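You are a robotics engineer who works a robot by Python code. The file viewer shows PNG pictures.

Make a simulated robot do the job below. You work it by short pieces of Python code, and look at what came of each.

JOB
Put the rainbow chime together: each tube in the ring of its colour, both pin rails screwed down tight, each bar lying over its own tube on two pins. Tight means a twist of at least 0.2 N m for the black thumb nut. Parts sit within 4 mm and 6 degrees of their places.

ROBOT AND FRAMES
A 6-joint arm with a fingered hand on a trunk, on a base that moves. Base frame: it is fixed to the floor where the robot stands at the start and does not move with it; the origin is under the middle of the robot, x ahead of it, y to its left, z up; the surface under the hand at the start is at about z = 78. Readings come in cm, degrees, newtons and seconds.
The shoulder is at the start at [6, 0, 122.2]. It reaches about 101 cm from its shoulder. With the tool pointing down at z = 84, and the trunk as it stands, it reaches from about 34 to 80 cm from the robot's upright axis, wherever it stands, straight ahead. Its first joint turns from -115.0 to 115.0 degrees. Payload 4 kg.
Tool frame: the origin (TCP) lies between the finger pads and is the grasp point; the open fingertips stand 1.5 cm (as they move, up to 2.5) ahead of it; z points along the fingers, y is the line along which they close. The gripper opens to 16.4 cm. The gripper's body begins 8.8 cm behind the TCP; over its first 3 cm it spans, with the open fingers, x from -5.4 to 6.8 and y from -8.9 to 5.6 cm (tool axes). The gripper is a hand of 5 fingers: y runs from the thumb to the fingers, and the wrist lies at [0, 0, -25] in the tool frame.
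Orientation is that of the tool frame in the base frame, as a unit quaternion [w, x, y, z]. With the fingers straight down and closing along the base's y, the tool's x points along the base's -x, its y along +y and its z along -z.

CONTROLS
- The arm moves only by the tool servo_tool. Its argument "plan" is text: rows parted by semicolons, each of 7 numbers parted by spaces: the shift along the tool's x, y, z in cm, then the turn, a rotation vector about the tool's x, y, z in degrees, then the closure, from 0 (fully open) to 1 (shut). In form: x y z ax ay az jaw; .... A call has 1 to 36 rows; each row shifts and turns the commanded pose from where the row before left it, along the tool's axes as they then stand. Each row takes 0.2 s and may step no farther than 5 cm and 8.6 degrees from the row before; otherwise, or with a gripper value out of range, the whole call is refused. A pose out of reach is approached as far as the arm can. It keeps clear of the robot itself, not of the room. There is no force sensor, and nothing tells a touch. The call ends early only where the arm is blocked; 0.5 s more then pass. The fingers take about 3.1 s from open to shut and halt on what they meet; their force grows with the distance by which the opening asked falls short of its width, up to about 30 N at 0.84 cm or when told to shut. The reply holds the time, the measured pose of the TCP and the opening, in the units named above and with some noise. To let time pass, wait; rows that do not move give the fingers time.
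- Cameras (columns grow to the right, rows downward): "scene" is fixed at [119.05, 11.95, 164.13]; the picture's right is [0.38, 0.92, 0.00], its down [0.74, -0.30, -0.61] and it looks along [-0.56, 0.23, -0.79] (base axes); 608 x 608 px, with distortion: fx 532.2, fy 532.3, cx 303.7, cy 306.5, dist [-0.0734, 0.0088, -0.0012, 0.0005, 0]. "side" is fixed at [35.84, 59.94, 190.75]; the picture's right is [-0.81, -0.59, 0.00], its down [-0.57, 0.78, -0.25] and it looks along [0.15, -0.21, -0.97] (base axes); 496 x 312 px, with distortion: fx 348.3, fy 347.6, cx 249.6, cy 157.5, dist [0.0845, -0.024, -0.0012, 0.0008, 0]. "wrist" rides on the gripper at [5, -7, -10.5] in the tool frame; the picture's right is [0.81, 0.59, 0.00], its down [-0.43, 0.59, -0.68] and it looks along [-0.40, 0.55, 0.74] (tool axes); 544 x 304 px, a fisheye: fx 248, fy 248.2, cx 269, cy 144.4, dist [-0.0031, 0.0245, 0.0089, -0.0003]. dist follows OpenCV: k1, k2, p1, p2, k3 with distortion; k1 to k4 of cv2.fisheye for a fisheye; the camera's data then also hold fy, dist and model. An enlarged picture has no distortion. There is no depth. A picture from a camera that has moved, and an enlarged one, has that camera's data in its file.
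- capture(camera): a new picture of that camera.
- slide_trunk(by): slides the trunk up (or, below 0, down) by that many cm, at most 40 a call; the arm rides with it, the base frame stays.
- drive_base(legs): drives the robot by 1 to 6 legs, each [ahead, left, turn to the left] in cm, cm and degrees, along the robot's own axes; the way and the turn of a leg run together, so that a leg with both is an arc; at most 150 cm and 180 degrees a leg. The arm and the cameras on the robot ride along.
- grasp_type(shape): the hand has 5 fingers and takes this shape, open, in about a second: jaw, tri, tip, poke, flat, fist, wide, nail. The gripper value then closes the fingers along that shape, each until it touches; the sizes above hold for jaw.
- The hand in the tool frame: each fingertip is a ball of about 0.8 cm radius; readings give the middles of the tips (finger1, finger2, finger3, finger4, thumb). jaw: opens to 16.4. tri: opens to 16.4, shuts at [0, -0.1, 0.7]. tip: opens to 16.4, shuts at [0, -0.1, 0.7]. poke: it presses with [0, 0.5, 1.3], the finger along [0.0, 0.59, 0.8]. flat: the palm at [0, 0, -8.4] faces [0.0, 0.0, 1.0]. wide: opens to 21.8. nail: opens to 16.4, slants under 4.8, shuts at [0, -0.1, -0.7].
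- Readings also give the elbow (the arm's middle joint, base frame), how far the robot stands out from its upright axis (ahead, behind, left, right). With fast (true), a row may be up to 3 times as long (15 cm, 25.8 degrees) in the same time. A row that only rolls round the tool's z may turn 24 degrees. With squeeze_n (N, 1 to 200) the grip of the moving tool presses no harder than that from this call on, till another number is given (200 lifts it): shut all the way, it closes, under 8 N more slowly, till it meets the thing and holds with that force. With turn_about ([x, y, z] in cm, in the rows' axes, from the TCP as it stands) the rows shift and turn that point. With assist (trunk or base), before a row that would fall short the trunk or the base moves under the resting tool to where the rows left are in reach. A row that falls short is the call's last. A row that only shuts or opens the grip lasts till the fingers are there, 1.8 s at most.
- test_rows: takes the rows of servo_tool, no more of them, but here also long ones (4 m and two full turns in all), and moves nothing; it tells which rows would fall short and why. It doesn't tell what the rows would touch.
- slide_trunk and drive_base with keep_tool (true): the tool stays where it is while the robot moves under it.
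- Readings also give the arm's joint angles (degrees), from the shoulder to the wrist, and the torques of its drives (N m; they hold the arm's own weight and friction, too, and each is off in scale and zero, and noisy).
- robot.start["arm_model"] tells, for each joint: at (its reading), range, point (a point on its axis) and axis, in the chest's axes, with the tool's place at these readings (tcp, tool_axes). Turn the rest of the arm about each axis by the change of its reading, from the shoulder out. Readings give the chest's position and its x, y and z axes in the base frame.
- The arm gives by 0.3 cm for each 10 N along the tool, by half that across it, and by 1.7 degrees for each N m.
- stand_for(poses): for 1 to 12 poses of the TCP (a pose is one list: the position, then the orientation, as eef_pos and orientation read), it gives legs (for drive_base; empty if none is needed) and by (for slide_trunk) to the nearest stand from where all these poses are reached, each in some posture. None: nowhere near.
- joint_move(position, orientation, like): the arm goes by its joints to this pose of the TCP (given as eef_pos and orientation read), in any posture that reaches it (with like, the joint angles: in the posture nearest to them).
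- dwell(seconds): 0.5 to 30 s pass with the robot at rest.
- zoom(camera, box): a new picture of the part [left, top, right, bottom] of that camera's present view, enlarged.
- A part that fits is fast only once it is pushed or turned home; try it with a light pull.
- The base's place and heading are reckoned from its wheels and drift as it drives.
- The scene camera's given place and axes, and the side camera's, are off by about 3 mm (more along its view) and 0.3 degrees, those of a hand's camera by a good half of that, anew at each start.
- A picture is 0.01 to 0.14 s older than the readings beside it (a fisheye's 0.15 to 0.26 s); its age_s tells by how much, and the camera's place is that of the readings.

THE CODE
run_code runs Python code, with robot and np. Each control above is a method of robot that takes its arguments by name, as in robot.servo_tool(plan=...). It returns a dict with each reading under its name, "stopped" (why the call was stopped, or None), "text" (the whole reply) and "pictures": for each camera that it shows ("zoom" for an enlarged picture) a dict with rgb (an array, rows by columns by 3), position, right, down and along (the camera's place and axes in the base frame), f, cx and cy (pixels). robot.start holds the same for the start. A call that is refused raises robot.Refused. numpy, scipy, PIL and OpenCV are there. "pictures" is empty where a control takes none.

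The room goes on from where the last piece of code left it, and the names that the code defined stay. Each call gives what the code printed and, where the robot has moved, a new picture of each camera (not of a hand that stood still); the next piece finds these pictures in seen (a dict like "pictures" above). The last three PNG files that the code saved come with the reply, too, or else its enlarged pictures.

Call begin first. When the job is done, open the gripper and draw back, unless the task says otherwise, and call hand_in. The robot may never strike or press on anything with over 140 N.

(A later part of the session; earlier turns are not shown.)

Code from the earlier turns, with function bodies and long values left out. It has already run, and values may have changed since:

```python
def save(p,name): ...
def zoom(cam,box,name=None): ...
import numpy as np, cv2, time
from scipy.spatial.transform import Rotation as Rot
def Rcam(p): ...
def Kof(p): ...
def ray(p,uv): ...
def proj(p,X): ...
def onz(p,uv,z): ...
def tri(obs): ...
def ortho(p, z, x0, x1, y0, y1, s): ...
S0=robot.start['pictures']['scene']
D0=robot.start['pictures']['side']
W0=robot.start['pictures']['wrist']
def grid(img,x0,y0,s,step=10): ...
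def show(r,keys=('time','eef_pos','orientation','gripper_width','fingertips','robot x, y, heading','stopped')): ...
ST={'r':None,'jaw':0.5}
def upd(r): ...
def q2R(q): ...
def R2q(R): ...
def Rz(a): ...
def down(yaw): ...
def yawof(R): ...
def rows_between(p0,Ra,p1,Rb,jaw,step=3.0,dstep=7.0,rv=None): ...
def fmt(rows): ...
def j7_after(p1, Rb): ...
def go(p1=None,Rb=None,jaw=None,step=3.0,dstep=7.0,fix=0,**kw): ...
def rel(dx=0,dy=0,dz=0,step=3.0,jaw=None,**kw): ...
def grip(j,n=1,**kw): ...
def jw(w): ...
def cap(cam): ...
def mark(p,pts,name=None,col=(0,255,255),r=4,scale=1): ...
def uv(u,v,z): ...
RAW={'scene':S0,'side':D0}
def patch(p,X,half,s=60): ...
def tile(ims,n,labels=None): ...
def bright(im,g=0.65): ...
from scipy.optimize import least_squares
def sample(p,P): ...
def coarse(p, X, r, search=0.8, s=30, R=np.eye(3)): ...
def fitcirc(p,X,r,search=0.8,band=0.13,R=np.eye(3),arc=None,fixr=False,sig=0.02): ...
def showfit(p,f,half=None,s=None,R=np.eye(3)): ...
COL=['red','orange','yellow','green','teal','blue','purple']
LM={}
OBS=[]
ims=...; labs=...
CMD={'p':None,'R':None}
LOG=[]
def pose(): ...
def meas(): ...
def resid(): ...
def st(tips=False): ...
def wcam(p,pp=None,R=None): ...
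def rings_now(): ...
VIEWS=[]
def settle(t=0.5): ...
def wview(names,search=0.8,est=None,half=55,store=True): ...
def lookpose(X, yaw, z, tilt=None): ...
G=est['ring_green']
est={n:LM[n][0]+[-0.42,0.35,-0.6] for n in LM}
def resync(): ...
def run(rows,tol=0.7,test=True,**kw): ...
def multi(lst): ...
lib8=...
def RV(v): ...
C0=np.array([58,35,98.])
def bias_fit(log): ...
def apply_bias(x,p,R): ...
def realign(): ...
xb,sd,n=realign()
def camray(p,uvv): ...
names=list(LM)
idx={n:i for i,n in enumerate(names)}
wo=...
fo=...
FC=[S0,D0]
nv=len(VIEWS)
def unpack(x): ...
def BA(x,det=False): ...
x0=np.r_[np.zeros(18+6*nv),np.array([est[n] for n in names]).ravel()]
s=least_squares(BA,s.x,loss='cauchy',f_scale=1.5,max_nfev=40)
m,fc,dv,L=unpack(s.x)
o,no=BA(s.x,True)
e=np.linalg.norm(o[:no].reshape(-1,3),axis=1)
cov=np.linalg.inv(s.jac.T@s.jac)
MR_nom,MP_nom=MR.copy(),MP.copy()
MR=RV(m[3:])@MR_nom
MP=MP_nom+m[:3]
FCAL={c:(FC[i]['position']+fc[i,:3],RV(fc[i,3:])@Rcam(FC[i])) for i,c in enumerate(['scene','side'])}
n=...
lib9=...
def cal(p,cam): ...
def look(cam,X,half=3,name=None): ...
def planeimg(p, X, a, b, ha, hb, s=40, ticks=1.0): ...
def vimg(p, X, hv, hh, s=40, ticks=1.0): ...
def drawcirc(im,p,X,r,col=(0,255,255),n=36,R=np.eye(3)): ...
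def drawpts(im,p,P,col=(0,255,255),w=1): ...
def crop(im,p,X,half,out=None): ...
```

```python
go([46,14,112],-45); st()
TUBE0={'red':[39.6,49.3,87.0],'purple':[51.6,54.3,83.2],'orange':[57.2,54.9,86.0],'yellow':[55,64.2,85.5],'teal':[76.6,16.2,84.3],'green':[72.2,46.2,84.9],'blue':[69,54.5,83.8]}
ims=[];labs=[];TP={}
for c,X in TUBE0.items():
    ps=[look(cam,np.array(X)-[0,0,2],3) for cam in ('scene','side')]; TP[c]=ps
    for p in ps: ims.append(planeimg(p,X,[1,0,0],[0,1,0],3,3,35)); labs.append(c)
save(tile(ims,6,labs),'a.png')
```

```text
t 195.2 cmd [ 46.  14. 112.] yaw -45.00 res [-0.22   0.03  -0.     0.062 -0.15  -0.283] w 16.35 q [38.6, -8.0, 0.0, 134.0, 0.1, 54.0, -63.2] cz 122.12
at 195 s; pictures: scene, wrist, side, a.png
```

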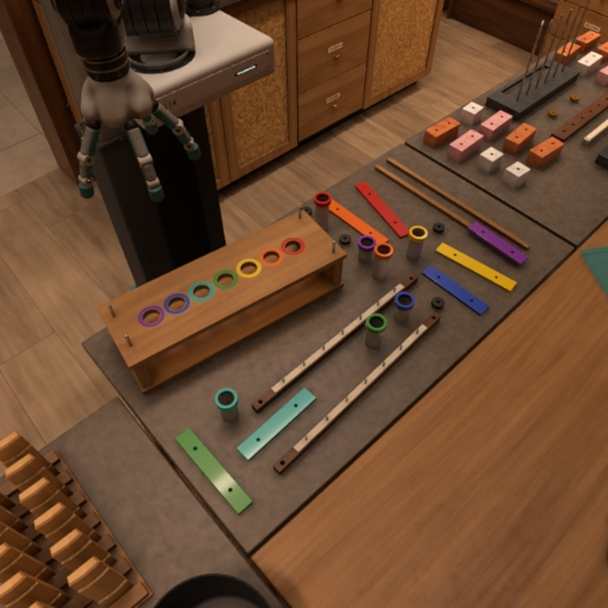

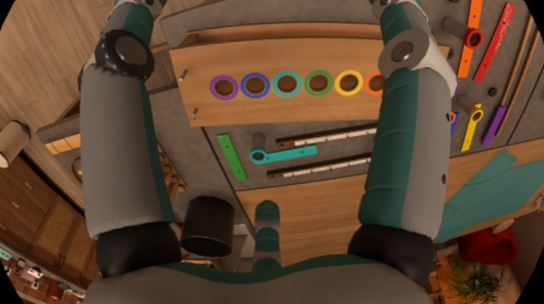

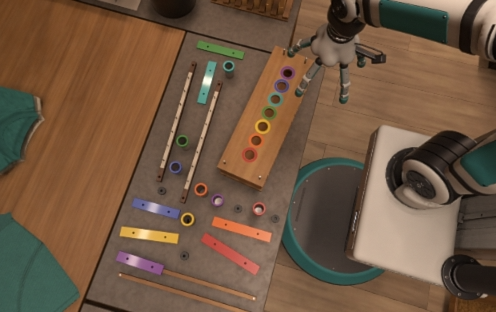

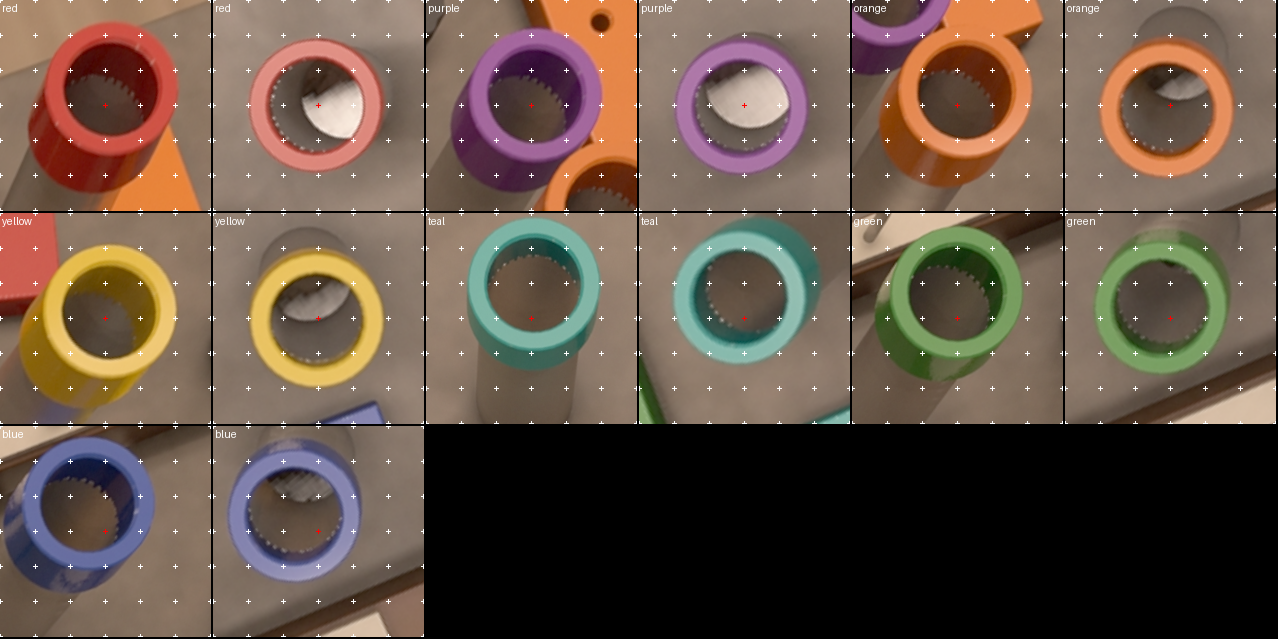

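```python
def fararc(p,X,w=100):
    d=np.array(X)-p['position']; a=np.degrees(np.arctan2(d[1],d[0])); return (a-w,a+w)
off={'red':[(-.45,.15),(0,-.05)],'purple':[(-.3,.1),(.1,-.1)],'orange':[(-.4,.15),(.15,-.1)],'yellow':[(-.2,.15),(.1,-.05)],'teal':[(-1,.05),(-.6,-.1)],'green':[(-.75,0),(-.3,-.25)],'blue':[(-.8,-.5),(-.45,-.65)]}
TUBE={}; ims=[];labs=[]
for c,X in TUBE0.items():
    o=[]
    for p,d in zip(TP[c],off[c]):
        X1=np.array(X)+[d[0],d[1],0]; f=fitcirc(p,X1,1.9,0,band=0.15,arc=fararc(p,X1,105),fixr=True); o.append((p,f['uv']))
    Xc,res=tri(o); TUBE[c]=Xc; print(c,Xc,res)
    p=TP[c][0]; im=bright(p['rgb']).copy(); drawcirc(im,p,Xc,1.9); drawcirc(im,p,Xc-[0,0,1.2],1.9,(255,255,255)); drawcirc(im,p,np.r_[Xc[:2],78.3],1.4,(255,0,255))
    ims.append(crop(im,p,np.r_[Xc[:2],(Xc[2]+78.3)/2],5,360))
save(tile(ims,4),'a.png')
STUD0={'RN':[44.6,42.1,91.3],'RF':[55.7,44.5,91.3],'PN':[54.3,2,91.3],'PF':[62.4,3.6,91.3]}
SP={};ims=[];labs=[]
for c,X in STUD0.items():
    SP[c]=[look(cam,X,3) for cam in ('scene','side')]
    for p in SP[c]: ims.append(planeimg(p,X,[1,0,0],[0,1,0],2,2,60)); labs.append(c)
NUT0={'n1':[34.2,48.2,79.3],'n2':[45.4,52.4,79.3],'n3':[50,73.5,79.3],'n4':[68.4,62.2,79.3]}
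for c,X in NUT0.items():
    SP[c]=[look(cam,X,3) for cam in ('scene','side')]
    for p in SP[c]: ims.append(planeimg(p,X,[1,0,0],[0,1,0],2,2,60)); labs.append(c)
save(tile(ims,4,labs),'b.png')
```

```text
red [39.56  49.292 87.411] [0.02 0.02]
purple [51.573 54.242 83.516] [0.012 0.012]
orange [57.201 54.822 86.538] [0.003 0.003]
yellow [55.001 64.145 85.754] [0.01 0.01]
teal [75.847 16.246 84.69 ] [0.004 0.004]
green [71.701 45.973 85.328] [0.016 0.016]
blue [68.408 53.834 84.124] [0.011 0.011]
at 195 s; pictures: a.png, b.png
```

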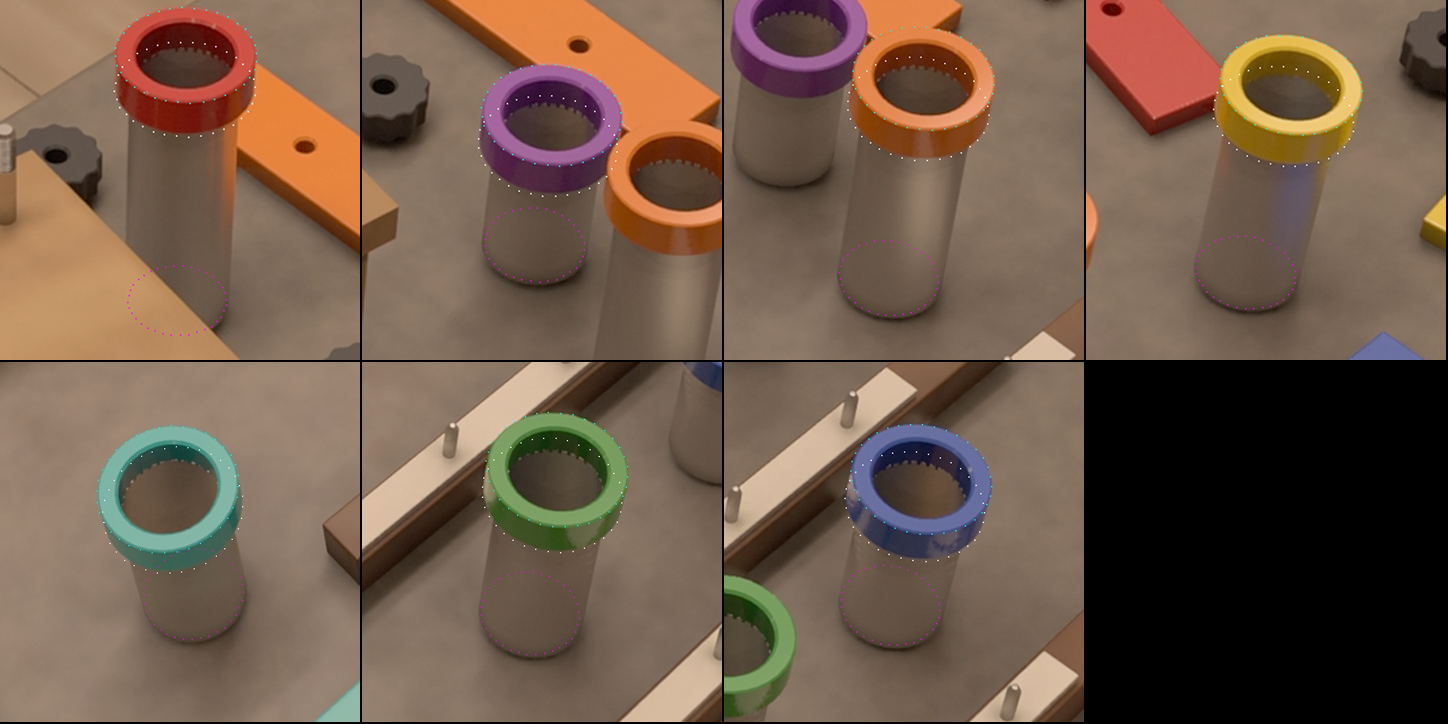

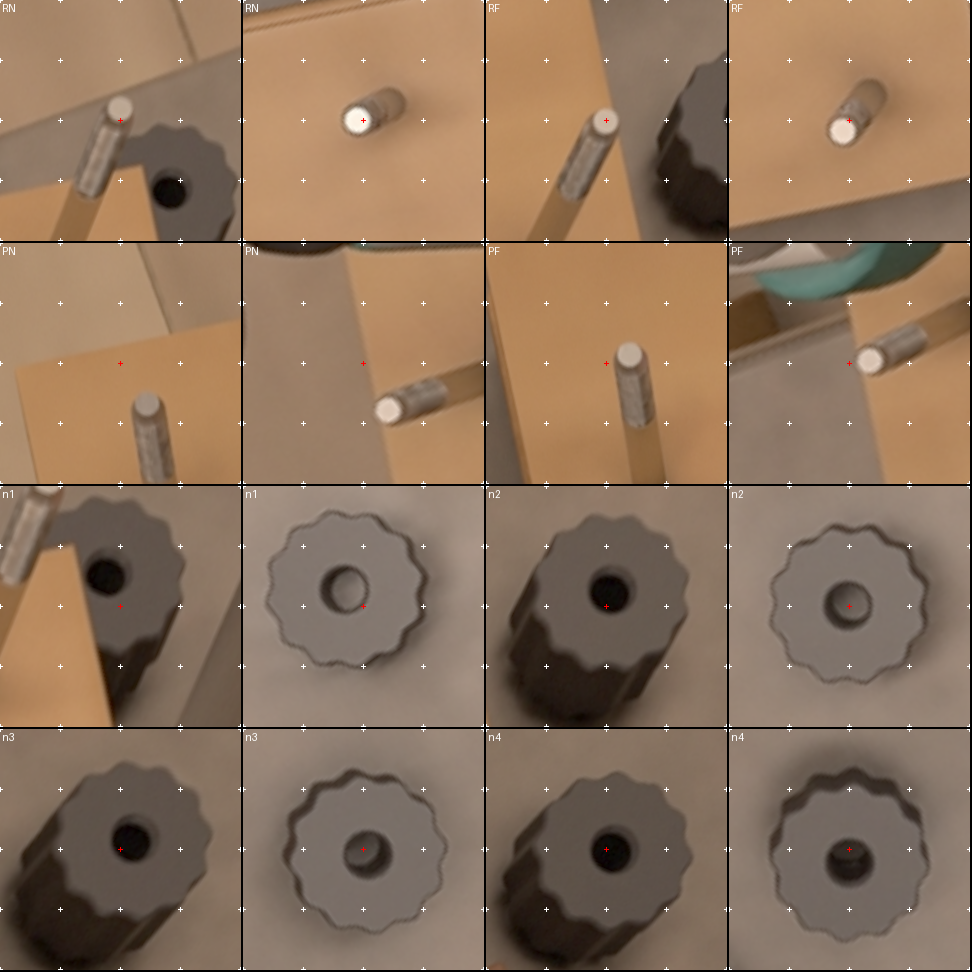

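```python
offs={'RN':[(-.2,0),(0,-.1)],'RF':[(0,0),(.18,-.1)],'PN':[(.68,.45),(.78,.42)],'PF':[(-.15,.38),(-.05,.33)]}
STUD={}
for c,X in STUD0.items():
    o=[]
    for p,d in zip(SP[c],offs[c]):
        f=fitcirc(p,np.array(X)+[d[0],d[1],0],0.2,0.1,band=0.07); o.append((p,f['uv'])); 
    STUD[c],res=tri(o); print(c,STUD[c],res,f['r'])
NUT={}
offn={'n1':[(-.53,-.2),(-.28,-.32)],'n2':[(-.25,.08),(0,-.02)],'n3':[(-.15,.22),(.08,.06)],'n4':[(0,.14),(.2,0)]}
for c,X in NUT0.items():
    o=[(p,proj(p,np.array(X)+[d[0],d[1],0])) for p,d in zip(SP[c],offn[c])]
    NUT[c],res=tri(o); print(c,NUT[c],res)
for a,b in [('RN','PN'),('RF','PF'),('RN','RF'),('PN','PF')]: print(a,b,np.linalg.norm(STUD[a]-STUD[b]))
for a in 'AB': print(a,np.linalg.norm(LM['rail%s0'%a][0]-LM['rail%s1'%a][0]))
for c in COL: print(c,np.linalg.norm(LM['bar_%s0'%c][0]-LM['bar_%s1'%c][0]))
# frame axes
FA=LM['ring_red'][0]-LM['ring_purple'][0]; FA[2]=0; FA/=np.linalg.norm(FA); FB=np.array([FA[1],-FA[0],0]); FO=LM['ring_green'][0]
print(FA,np.degrees(np.arctan2(FA[1],FA[0])))
for c in STUD: print(c,(STUD[c]-FO)@FA,(STUD[c]-FO)@FB)
# rail strips
ims=[]
for a in 'AB':
    h0,h1=LM['rail%s0'%a][0],LM['rail%s1'%a][0]; d=(h0-h1)/np.linalg.norm(h0-h1); nrm=np.array([d[1],-d[0],0])
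    row=[]
    for t in (-15,0,15):
        X=(h0+h1)/2+d*t; p=look('scene',X,9); row.append(planeimg(p,X,nrm,d,2.5,7.5,32)[:,:-1])
    ims.append(np.hstack(row))
    row=[]
    for t in (-15,0,15):
        X=(h0+h1)/2+d*t; p=look('side',X,14); row.append(planeimg(p,X,nrm,d,2.5,7.5,32)[:,:-1])
    ims.append(np.hstack(row))
save(tile(ims,1),'a.png')
```

```text
RN [44.578 42.031 91.463] [0.005 0.005] 0.2096076017389927
RF [55.847 44.417 91.454] [0.004 0.004] 0.2081037537044961
PN [55.059  2.463 91.392] [0.006 0.006] 0.20536430540892187
PF [62.33   3.998 91.396] [0.001 0.001] 0.2015048915966169
n1 [33.92  47.902 79.545] [0.005 0.005]
n2 [45.369 52.381 79.541] [0.018 0.018]
n3 [50.05  73.535 79.548] [0.006 0.006]
n4 [68.534 62.2   79.529] [0.005 0.005]
RN PN 40.93252965927443
RF PF 40.935610777384206
RN RF 11.519059750279427
PN PF 7.43089329891233
A 40.91754330859131
B 40.93367104252701
red 10.972871838328672
orange 10.458865269000116
yellow 9.95377991962319
green 9.47188929059505
teal 8.979728147368368
blue 8.47750684555553
purple 7.990105077217461
[-0.207  0.978  0.   ] 101.9679345810448
RN 20.442560054645043 -5.772951867514151
RF 20.439414188357468 5.746103426925142
PN -20.438629754275944 -3.7247094669221252
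PF -20.445296579338027 3.7061801977721496
at 195 s; pictures: a.png
```

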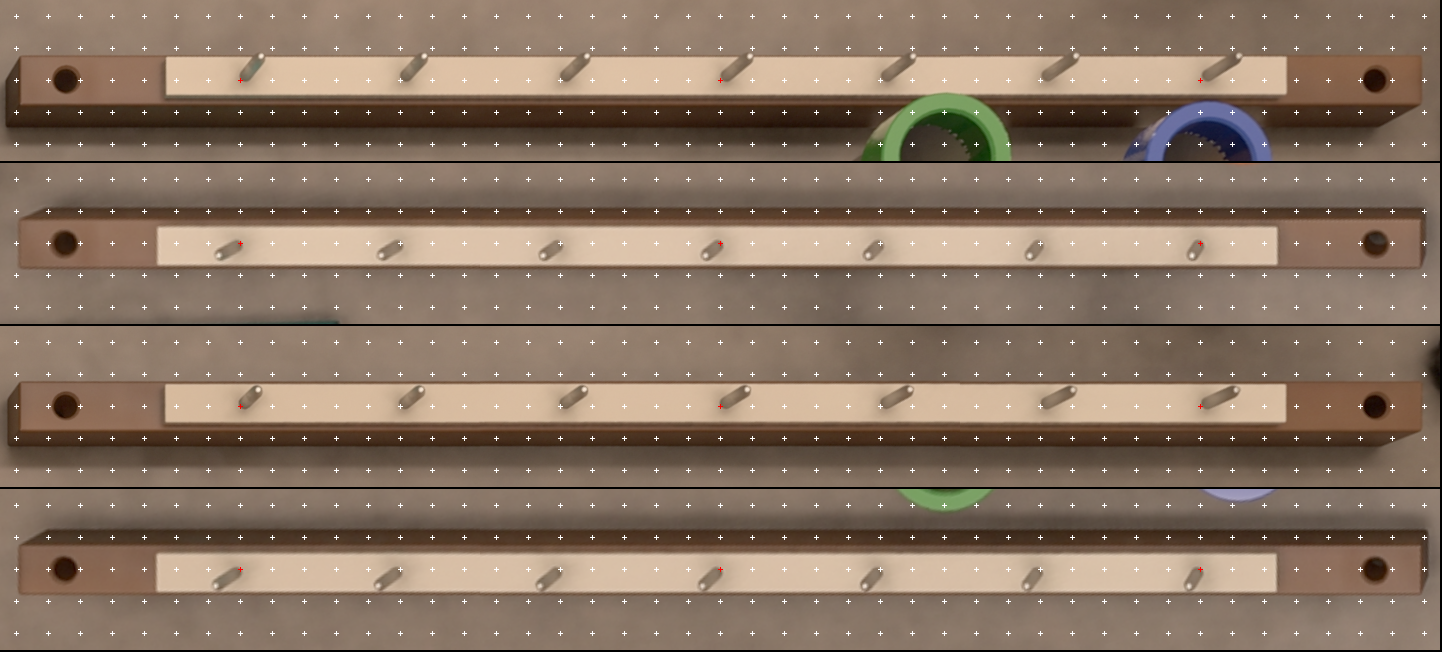

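```python
RING={c:LM['ring_'+c][0] for c in COL}; ZT=78.3
def views(X,half=6,wrist=True,name='a',extra=None):
    ims=[]; ps={}
    for cam in ['scene','side']+(['wrist'] if wrist else []):
        p=look(cam,X,half*(1.5 if cam=='side' else 1) if cam!='wrist' else half*0.8); ps[cam]=p; im=bright(p['rgb']).copy()
        if extra: extra(im,p)
        if cam=='side': im=cv2.resize(im[:,92:404],(544,544),interpolation=cv2.INTER_CUBIC)
        if cam=='scene': im=cv2.resize(im,(544,544),interpolation=cv2.INTER_AREA)
        ims.append(im)
    if name: save(tile(ims,3),name+'.png')
    return ps
X=TUBE['red']
go([44,36,104],-83,jaw=jw(5.8)); go([X[0],X[1],96]); go([X[0],X[1],X[2]+3],step=2); go([X[0],X[1],X[2]+0.15],step=1); settle(); st(True)
ps=views(X)
```

```text
t 201.9 cmd [39.56  49.293 87.561] yaw -83.00 res [ 0.19   0.117 -0.041 -0.238 -0.096  0.056] w 5.84 q [-23.2, 30.6, 0.0, 133.9, -0.8, 15.4, 36.9] cz 122.26
  tips [[3.49, -1.16, 0.59], [2.16, 3.01, 0.58], [-2.13, 3.03, 0.58], [-3.64, -1.08, 0.6], [0.04, -3.67, 0.79]] tq [-0.17, -16.13, 0.68, -4.06, 0.21, -0.03, -0.09]
at 202 s; pictures: scene, wrist, side, a.png
```

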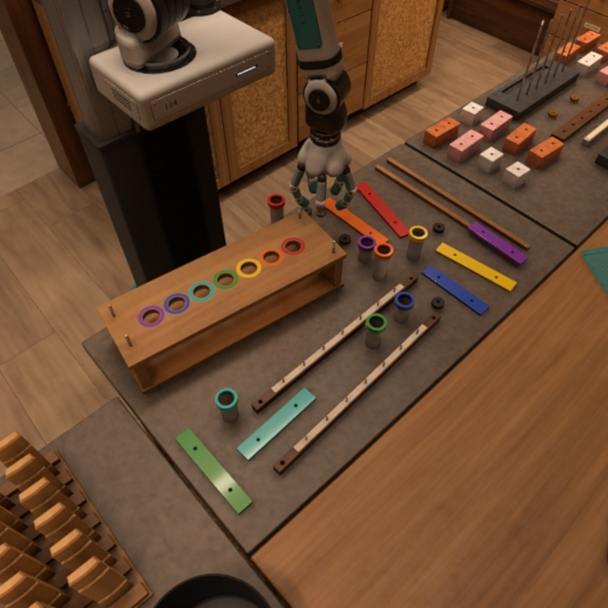

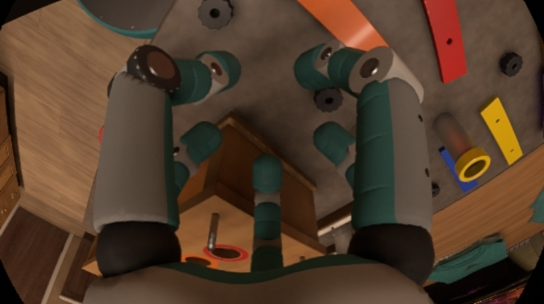

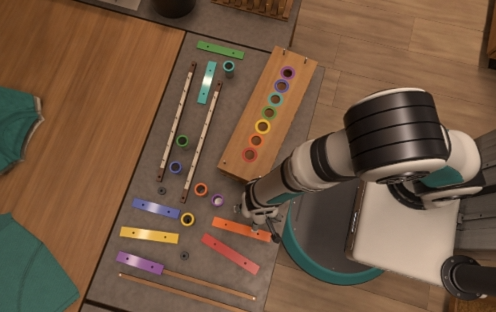

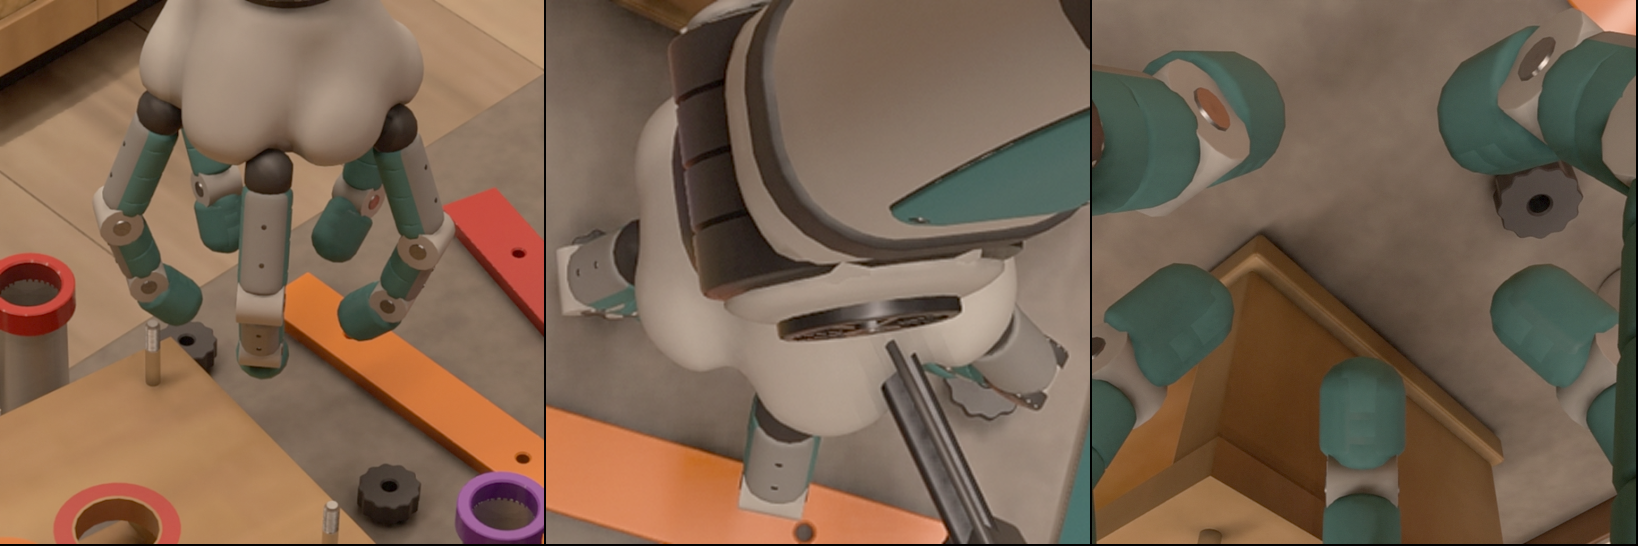

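```python
go([X[0],X[1],100],step=2); go([48,52,108]); st()
print(onz(cal(S0,'scene'),(276,201),87.4))
Xr=onz(cal(S0,'scene'),(276,201),87.4)
ps=views(Xr-[0,0,3],8,wrist=False)
s=cap('scene'); d=np.abs(s['rgb'].astype(int)-S0['rgb']).max(2); save(np.clip(d*4,0,255).astype(np.uint8),'b.png')
```

```text
t 205.0 cmd [ 48.  52. 108.] yaw -83.00 res [ 0.05  -0.15   0.    -0.238 -0.096  0.056] w 5.84 q [-18.1, 10.7, 0.0, 119.3, -0.2, 50.0, 31.3] cz 122.26
[36.776 39.72  87.4  ]
at 205 s; pictures: scene, wrist, side, a.png, b.png
```

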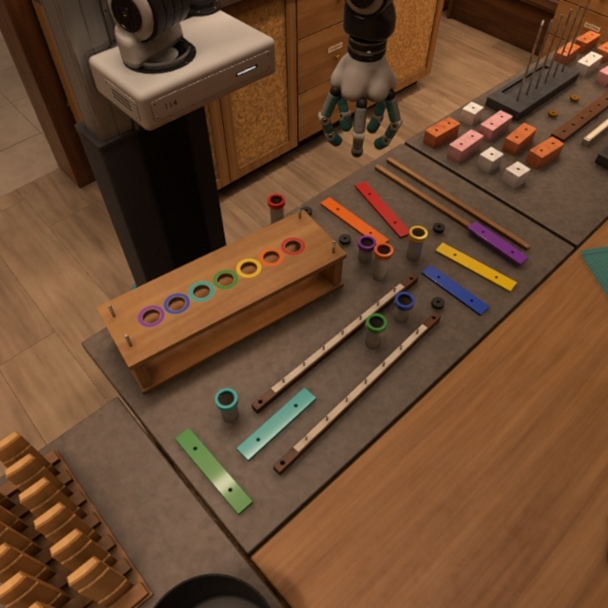

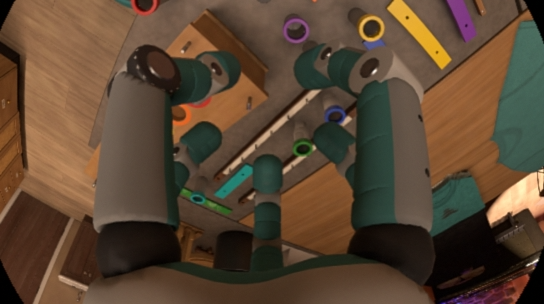

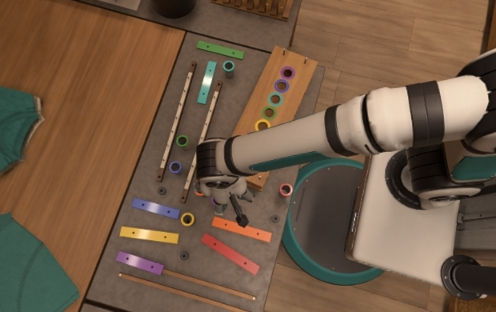

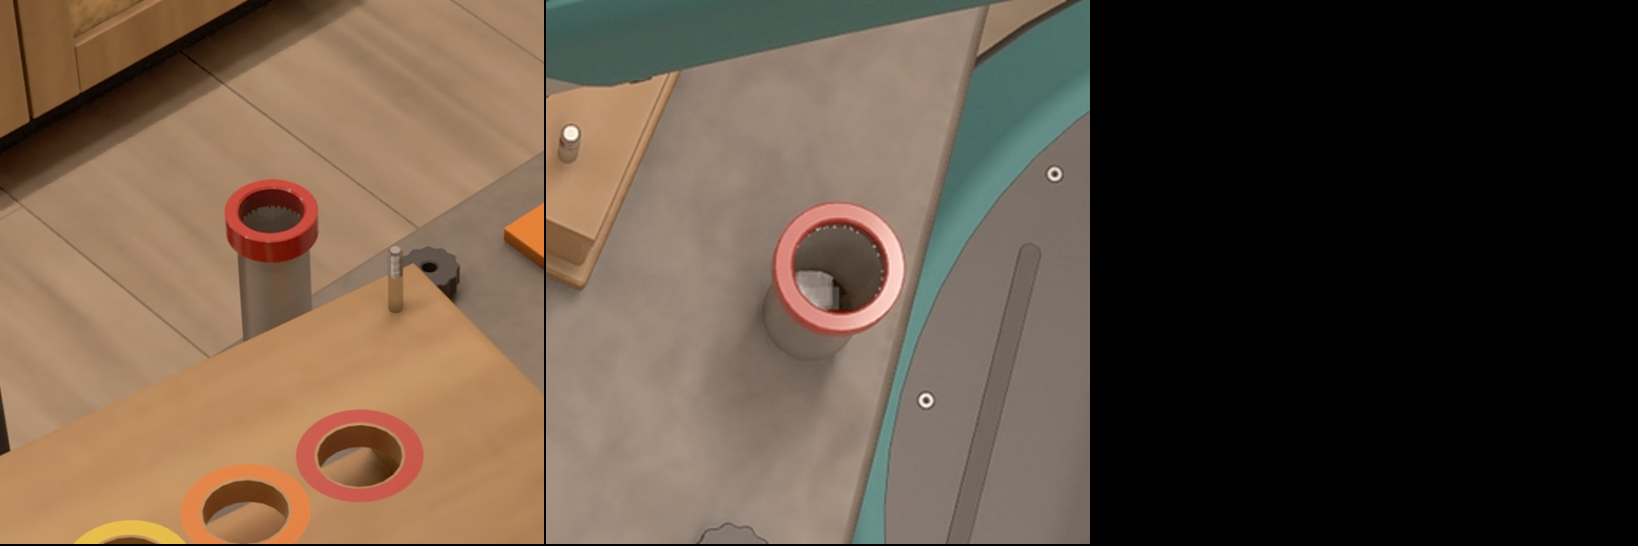

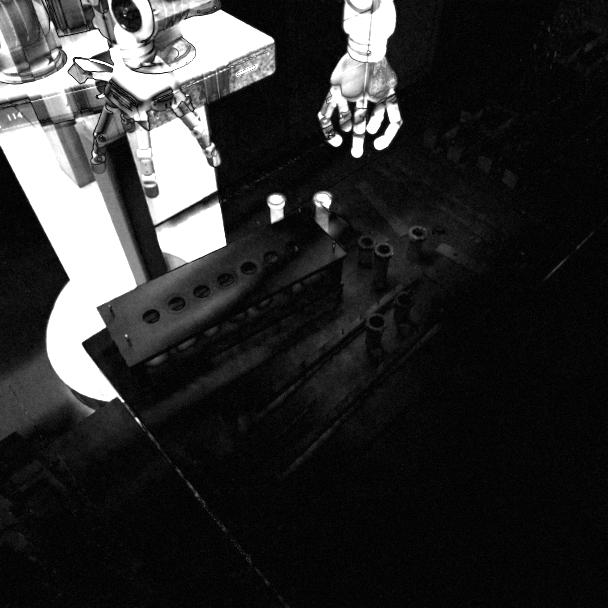

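```python
def fit_top(p,X,search=0.6):
    X=np.array(X,float)
    if search: 
        X1,sc=coarse(p,X,1.9,search)
        X=X1
    f=fitcirc(p,X,1.9,0,band=0.2,arc=fararc(p,X,105),fixr=True)
    return f
o=[]
for cam in ('scene','side'):
    f=fit_top(ps[cam],Xr,0); print(f); o.append((ps[cam],f['uv']))
Xc,res=tri(o); print(Xc,res); TUBE['red']=Xc
X=Xc
go([X[0]+2,X[1]+2,101],-60); go([X[0],X[1],93],step=2); settle(); st(True)
def ex(im,p): drawcirc(im,p,X,1.9)
ps=views(X,extra=ex)
```

```text
{'X': array([36.956, 39.711, 87.4  ]), 'r': 1.9, 'inl': np.float64(0.3), 'uv': array([303.36 , 246.735])}
{'X': array([36.39 , 39.966, 87.4  ]), 'r': 1.9, 'inl': np.float64(0.5666666666666667), 'uv': array([259.52 , 153.538])}
[36.402 39.88  86.892] [0.014 0.014]
Traceback (most recent call last):
  File "code28", line 14, in <module>
    go([X[0]+2,X[1]+2,101],-60); go([X[0],X[1],93],step=2); settle(); st(True)
                                 ~~^^^^^^^^^^^^^^^^^^^^^^^
RuntimeError: reach: would fall short: row 2, 3, 4, 5 (row 2: joint 3 at its end (1 is at the shoulder); short by 0.7 cm and 0.0 degrees; the last pose is in reach with the trunk moved by 10.0 cm; with assist the robot looks for a place from which the rows are in reach)
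fingertips at the last pose, as now bent (base frame): [[33.8, 42.3, 92.4], [38.1, 43.2, 92.4], [40.2, 39.4, 92.4], [37.4, 36.2, 92.4], [33.3, 38.0, 92.3]]
at 207 s; pictures: scene, wrist, side
```

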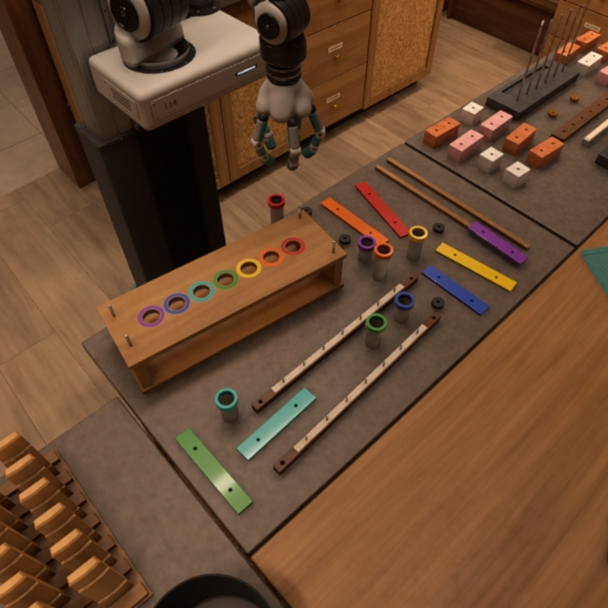

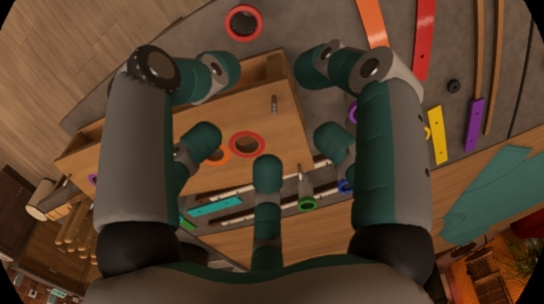

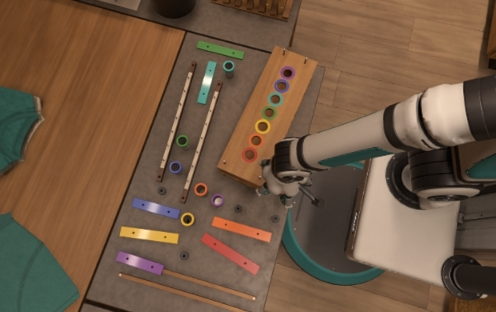

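```python
def fit_top(p,X,search=0.6):
    X=np.array(X,float)
    if search:
        best=None
        for r in (1.3,):
            X,sc=coarse(p,X,r,search)
    f=None
    for k in range(2):
        f=fitcirc(p,X,1.9,0,band=0.22 if k==0 else 0.1,arc=fararc(p,X,105),fixr=True); X=f['X']
    return f
settle()
X=np.array([36.4,39.95,87.41]); ims=[]
for cam in ('scene','wrist'):
    p=look(cam,X,4); f=fit_top(p,X+([0.4,-0.1,0] if cam=='scene' else [0,0,0]),0); print(cam,f); ims.append(showfit(p,f))
f=fit_top(ps['side'],X,0); print(f); ims.append(showfit(ps['side'],f))
save(tile(ims,3),'a.png')
def trunk(by):
    z0=ST['r']['trunk travel left (down, up)']
    r=upd(robot.slide_trunk(by=by)); CMD['p']=CMD['p']+[0,0,by]; LOG.clear(); print(z0,r['trunk travel left (down, up)'],resid())
trunk(6); st()
```

```text
scene {'X': array([36.972, 39.713, 87.41 ]), 'r': 1.9, 'inl': np.float64(0.31666666666666665), 'uv': array([303.801, 317.696])}
wrist {'X': array([36.173, 39.826, 87.41 ]), 'r': 1.9, 'inl': np.float64(1.0), 'uv': array([272.004, 181.149])}
{'X': array([36.388, 39.967, 87.41 ]), 'r': 1.9, 'inl': np.float64(0.5666666666666667), 'uv': array([259.559, 153.549])}
[-75.0, 24.0] [-81.0, 18.0] [ 0.138  0.07  -0.16   0.084 -0.313 -0.414]
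t 208.4 cmd [ 38.402  41.88  107.   ] yaw -60.00 res [ 0.138  0.07  -0.16   0.084 -0.313 -0.414] w 5.84 q [-14.6, 1.0, 0.0, 145.3, -0.2, 33.4, 5.3] cz 128.25
at 208 s; pictures: scene, wrist, side, a.png
```

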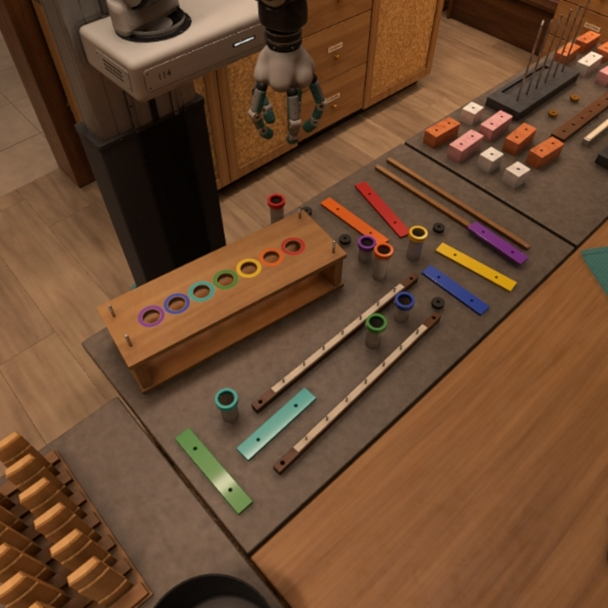

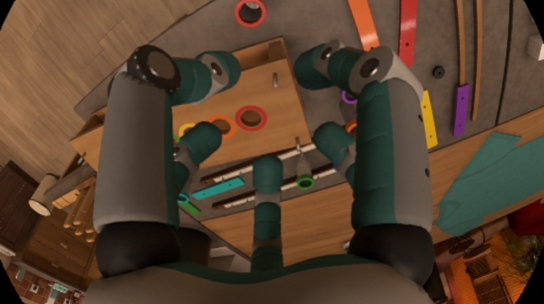

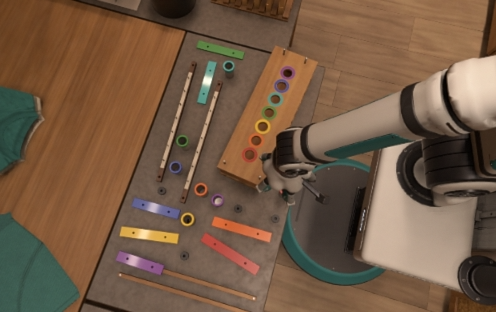

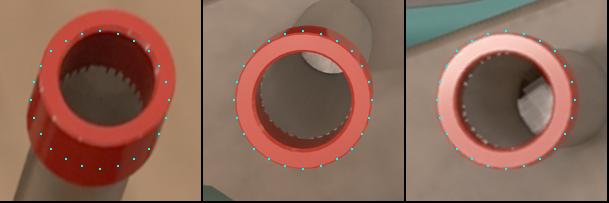

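```python
trunk(3)
X=np.array([36.25,39.87,87.41])
go([37.8,42.0,101]); go([X[0],X[1],93.5],step=2); settle(); st()
p=look('wrist',X,4); f=fit_top(p,X,0); print(f)
def ex(im,p): drawcirc(im,p,X,1.9)
ps=views(X,extra=ex)
```

```text
[-81.0, 18.0] [-84.0, 15.0] [ 0.058 -0.01  -0.21   0.027 -0.413 -0.414]
t 212.4 cmd [36.25 39.87 93.5 ] yaw -60.00 res [ 0.21   0.08  -0.15   0.141 -0.214 -0.414] w 5.84 q [-13.7, 32.5, 0.0, 145.9, -3.4, 1.3, 7.6] cz 131.05
{'X': array([36.168, 39.808, 87.41 ]), 'r': 1.9, 'inl': np.float64(0.9166666666666666), 'uv': array([266.725, 289.972])}
at 212 s; pictures: scene, wrist, side, a.png
```

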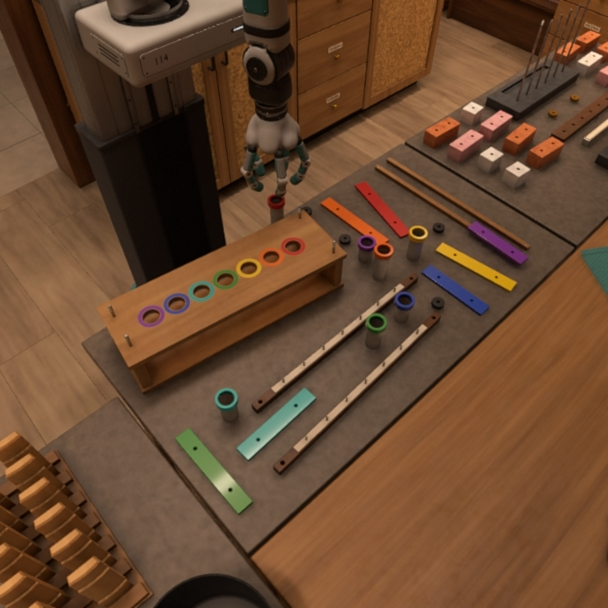

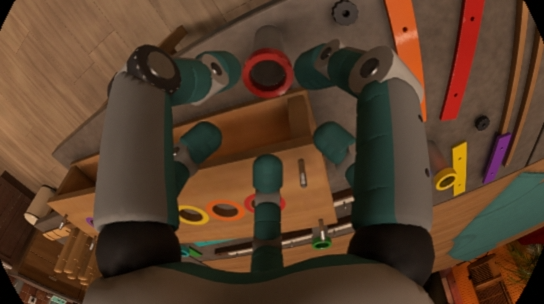

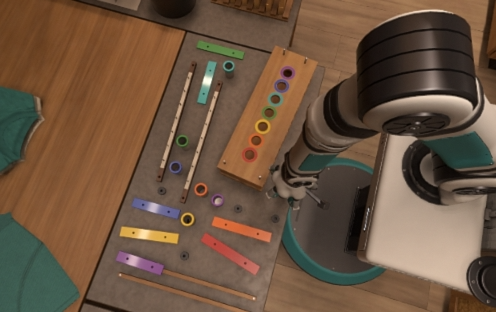

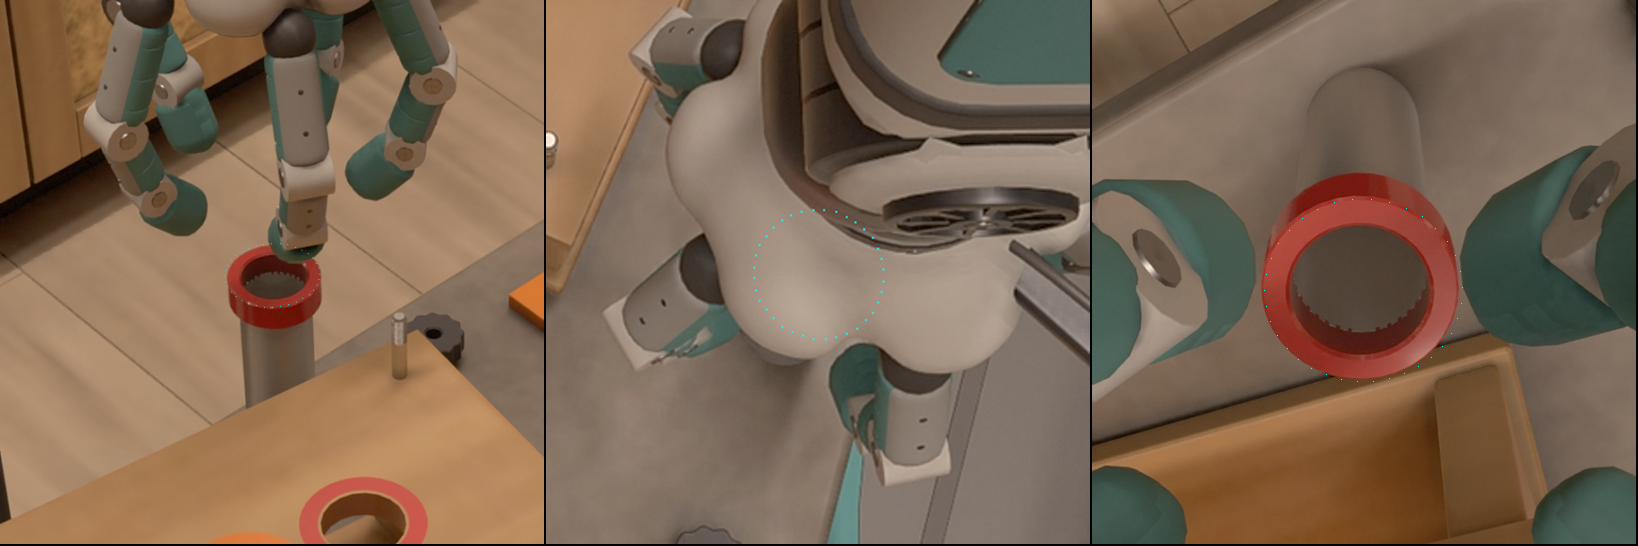

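```python
go([36.19,39.82,93.5]); trunk(-5.8); settle(); st(True)
p=look('wrist',X,4); f=fit_top(p,X,0); print(f)
if np.linalg.norm(f['X'][:2]-CMD['p'][:2])<0.4 and f['inl']>0.5:
    grip(jw(4.6),squeeze_n=10); grip(jw(2.8),2); st(True)
ps=views(X,extra=ex)
```

```text
[-84.0, 15.0] [-78.2, 20.8] [ 0.05   0.12  -0.07   0.183 -0.371 -0.414]
t 214.7 cmd [36.19 39.82 87.7 ] yaw -60.00 res [ 0.05   0.12  -0.09   0.141 -0.214 -0.414] w 5.84 q [-13.7, 32.6, 0.0, 146.1, -6.1, 1.1, 10.3] cz 125.37
  tips [[3.49, -1.16, 0.59], [2.16, 3.01, 0.58], [-2.13, 3.03, 0.58], [-3.64, -1.08, 0.6], [0.04, -3.67, 0.79]] tq [-0.18, -14.1, 0.81, -1.71, 0.22, -0.03, -0.08]
{'X': array([36.226, 39.82 , 87.41 ]), 'r': 1.9, 'inl': np.float64(0.9666666666666667), 'uv': array([267.963, 279.319])}
t 217.2 cmd [36.19 39.82 87.7 ] yaw -60.00 res [ 0.05   0.12  -0.11   0.141 -0.214 -0.414] w 3.46 q [-13.7, 32.6, 0.0, 146.0, -6.1, 1.0, 10.3] cz 125.37
  tips [[2.14, -0.88, 0.58], [1.45, 1.85, 0.62], [-1.5, 1.9, 0.59], [-2.16, -0.64, 0.58], [-0.01, -2.34, 0.59]] tq [-0.44, -14.21, 0.58, -1.57, 0.23, -0.05, -0.09]
at 217 s; pictures: scene, wrist, side, a.png
```

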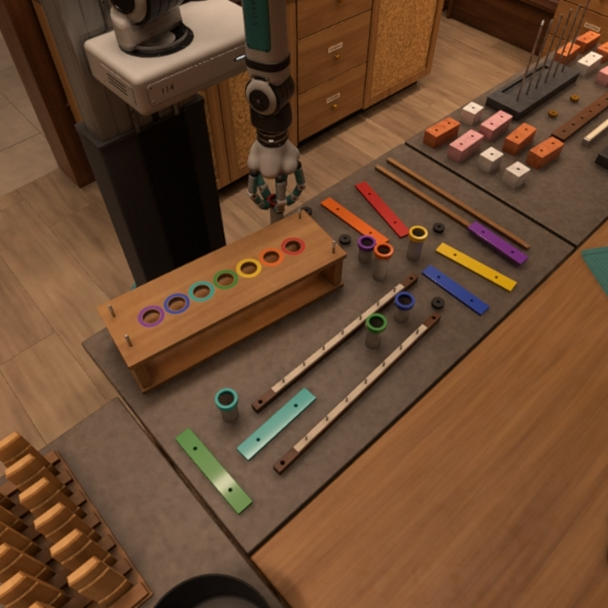

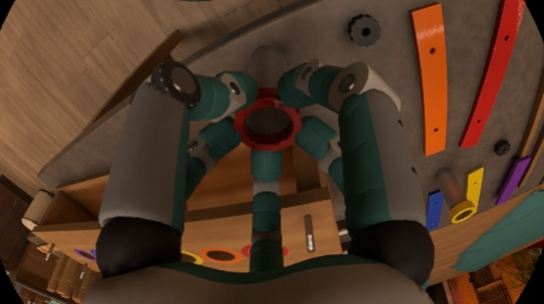

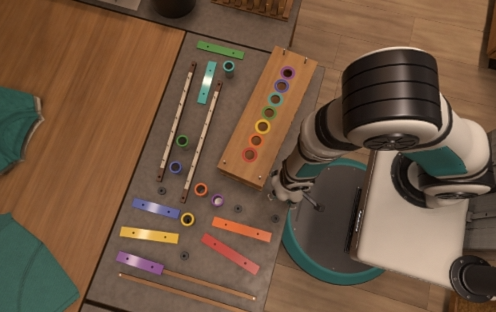

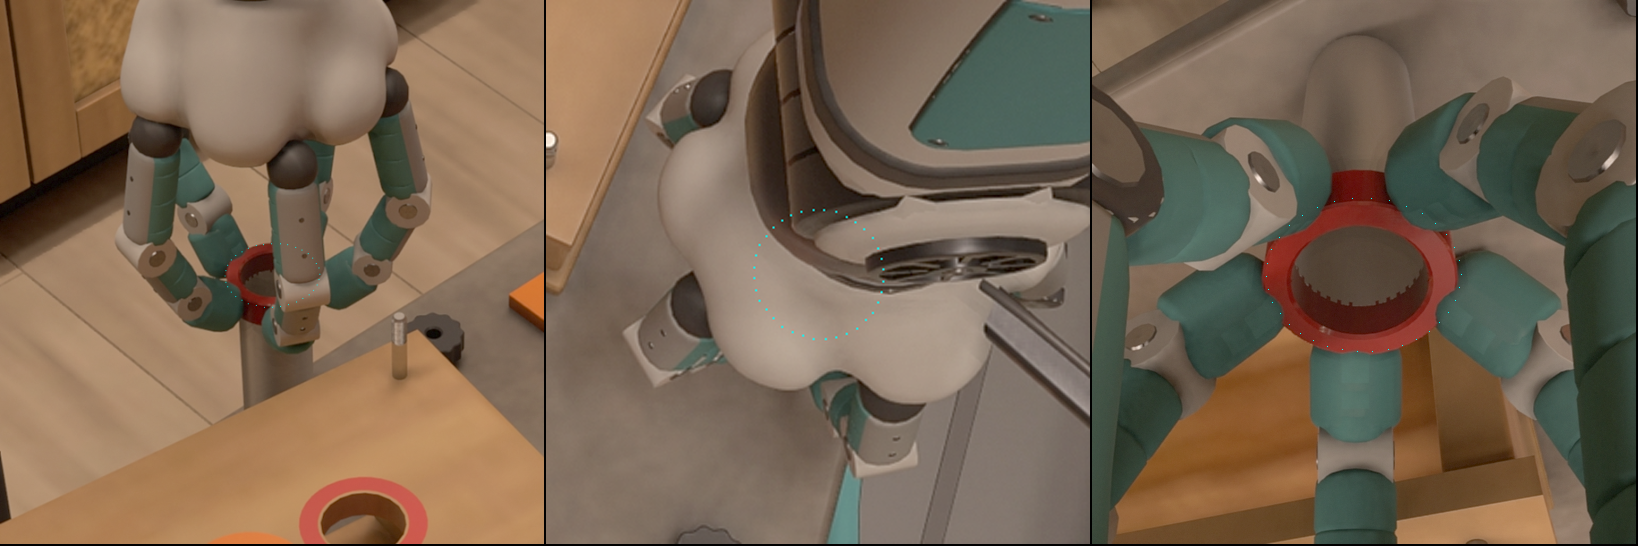

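```python
trunk(3); st(True)
trunk(12.5); go([42,40,103.2],step=2); go([51.4,37.9,121.9]); trunk(-18.7); st()
print(ST['r']['trunk travel left (down, up)'])
go([51.36,37.86,99],-60,step=2); settle(); st(True)
Lr=TUBE['red'][2]-ZT if False else 87.41-ZT
def tube_model(top,axis,Lt):
    def ex(im,p):
        drawcirc(im,p,top,1.9); drawcirc(im,p,top+axis*Lt,1.42,(255,0,255))
    return ex
top=CMD['p']+[0,0,-0.25]
ps=views(top-[0,0,7],5,extra=tube_model(top,np.array([0,0,-1.]),Lr))
```

```text
[-78.2, 20.8] [-81.2, 17.8] [ 0.1    0.09  -0.06   0.084 -0.313 -0.414]
t 218.3 cmd [36.19 39.82 90.7 ] yaw -60.00 res [ 0.1    0.09  -0.06   0.084 -0.313 -0.414] w 3.45 q [-13.7, 32.2, 0.0, 146.2, -5.8, 1.4, 9.9] cz 128.16
  tips [[2.14, -0.88, 0.58], [1.45, 1.85, 0.62], [-1.5, 1.9, 0.59], [-2.16, -0.64, 0.58], [-0.01, -2.34, 0.59]] tq [0.0, -14.63, 0.53, -1.7, 0.23, -0.11, -0.03]
[-81.2, 17.8] [-93.7, 5.3] [ 0.16   0.21  -0.08   0.141 -0.214 -0.414]
[-93.7, 5.3] [-75.0, 24.0] [ 0.12  -0.02  -0.05  -0.114 -0.199 -0.257]
t 226.7 cmd [ 51.4  37.9 103.2] yaw -60.00 res [ 0.12  -0.02  -0.05  -0.114 -0.199 -0.257] w 3.47 q [0.8, 10.9, 0.0, 128.0, -0.1, 40.7, -10.3] cz 122.38
[-75.0, 24.0]
t 228.3 cmd [51.36 37.86 99.  ] yaw -60.00 res [ 0.07   0.02  -0.01   0.042 -0.156 -0.257] w 3.43 q [0.9, 16.5, 0.0, 128.9, -0.1, 34.3, -10.3] cz 122.38
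  tips [[2.18, -0.67, 0.54], [1.36, 1.83, 0.48], [-1.47, 1.97, 0.55], [-2.17, -0.69, 0.56], [-0.01, -2.34, 0.59]] tq [0.15, -14.98, 0.71, -6.57, 0.23, 0.05, -0.04]
at 228 s; pictures: scene, wrist, side, a.png
```

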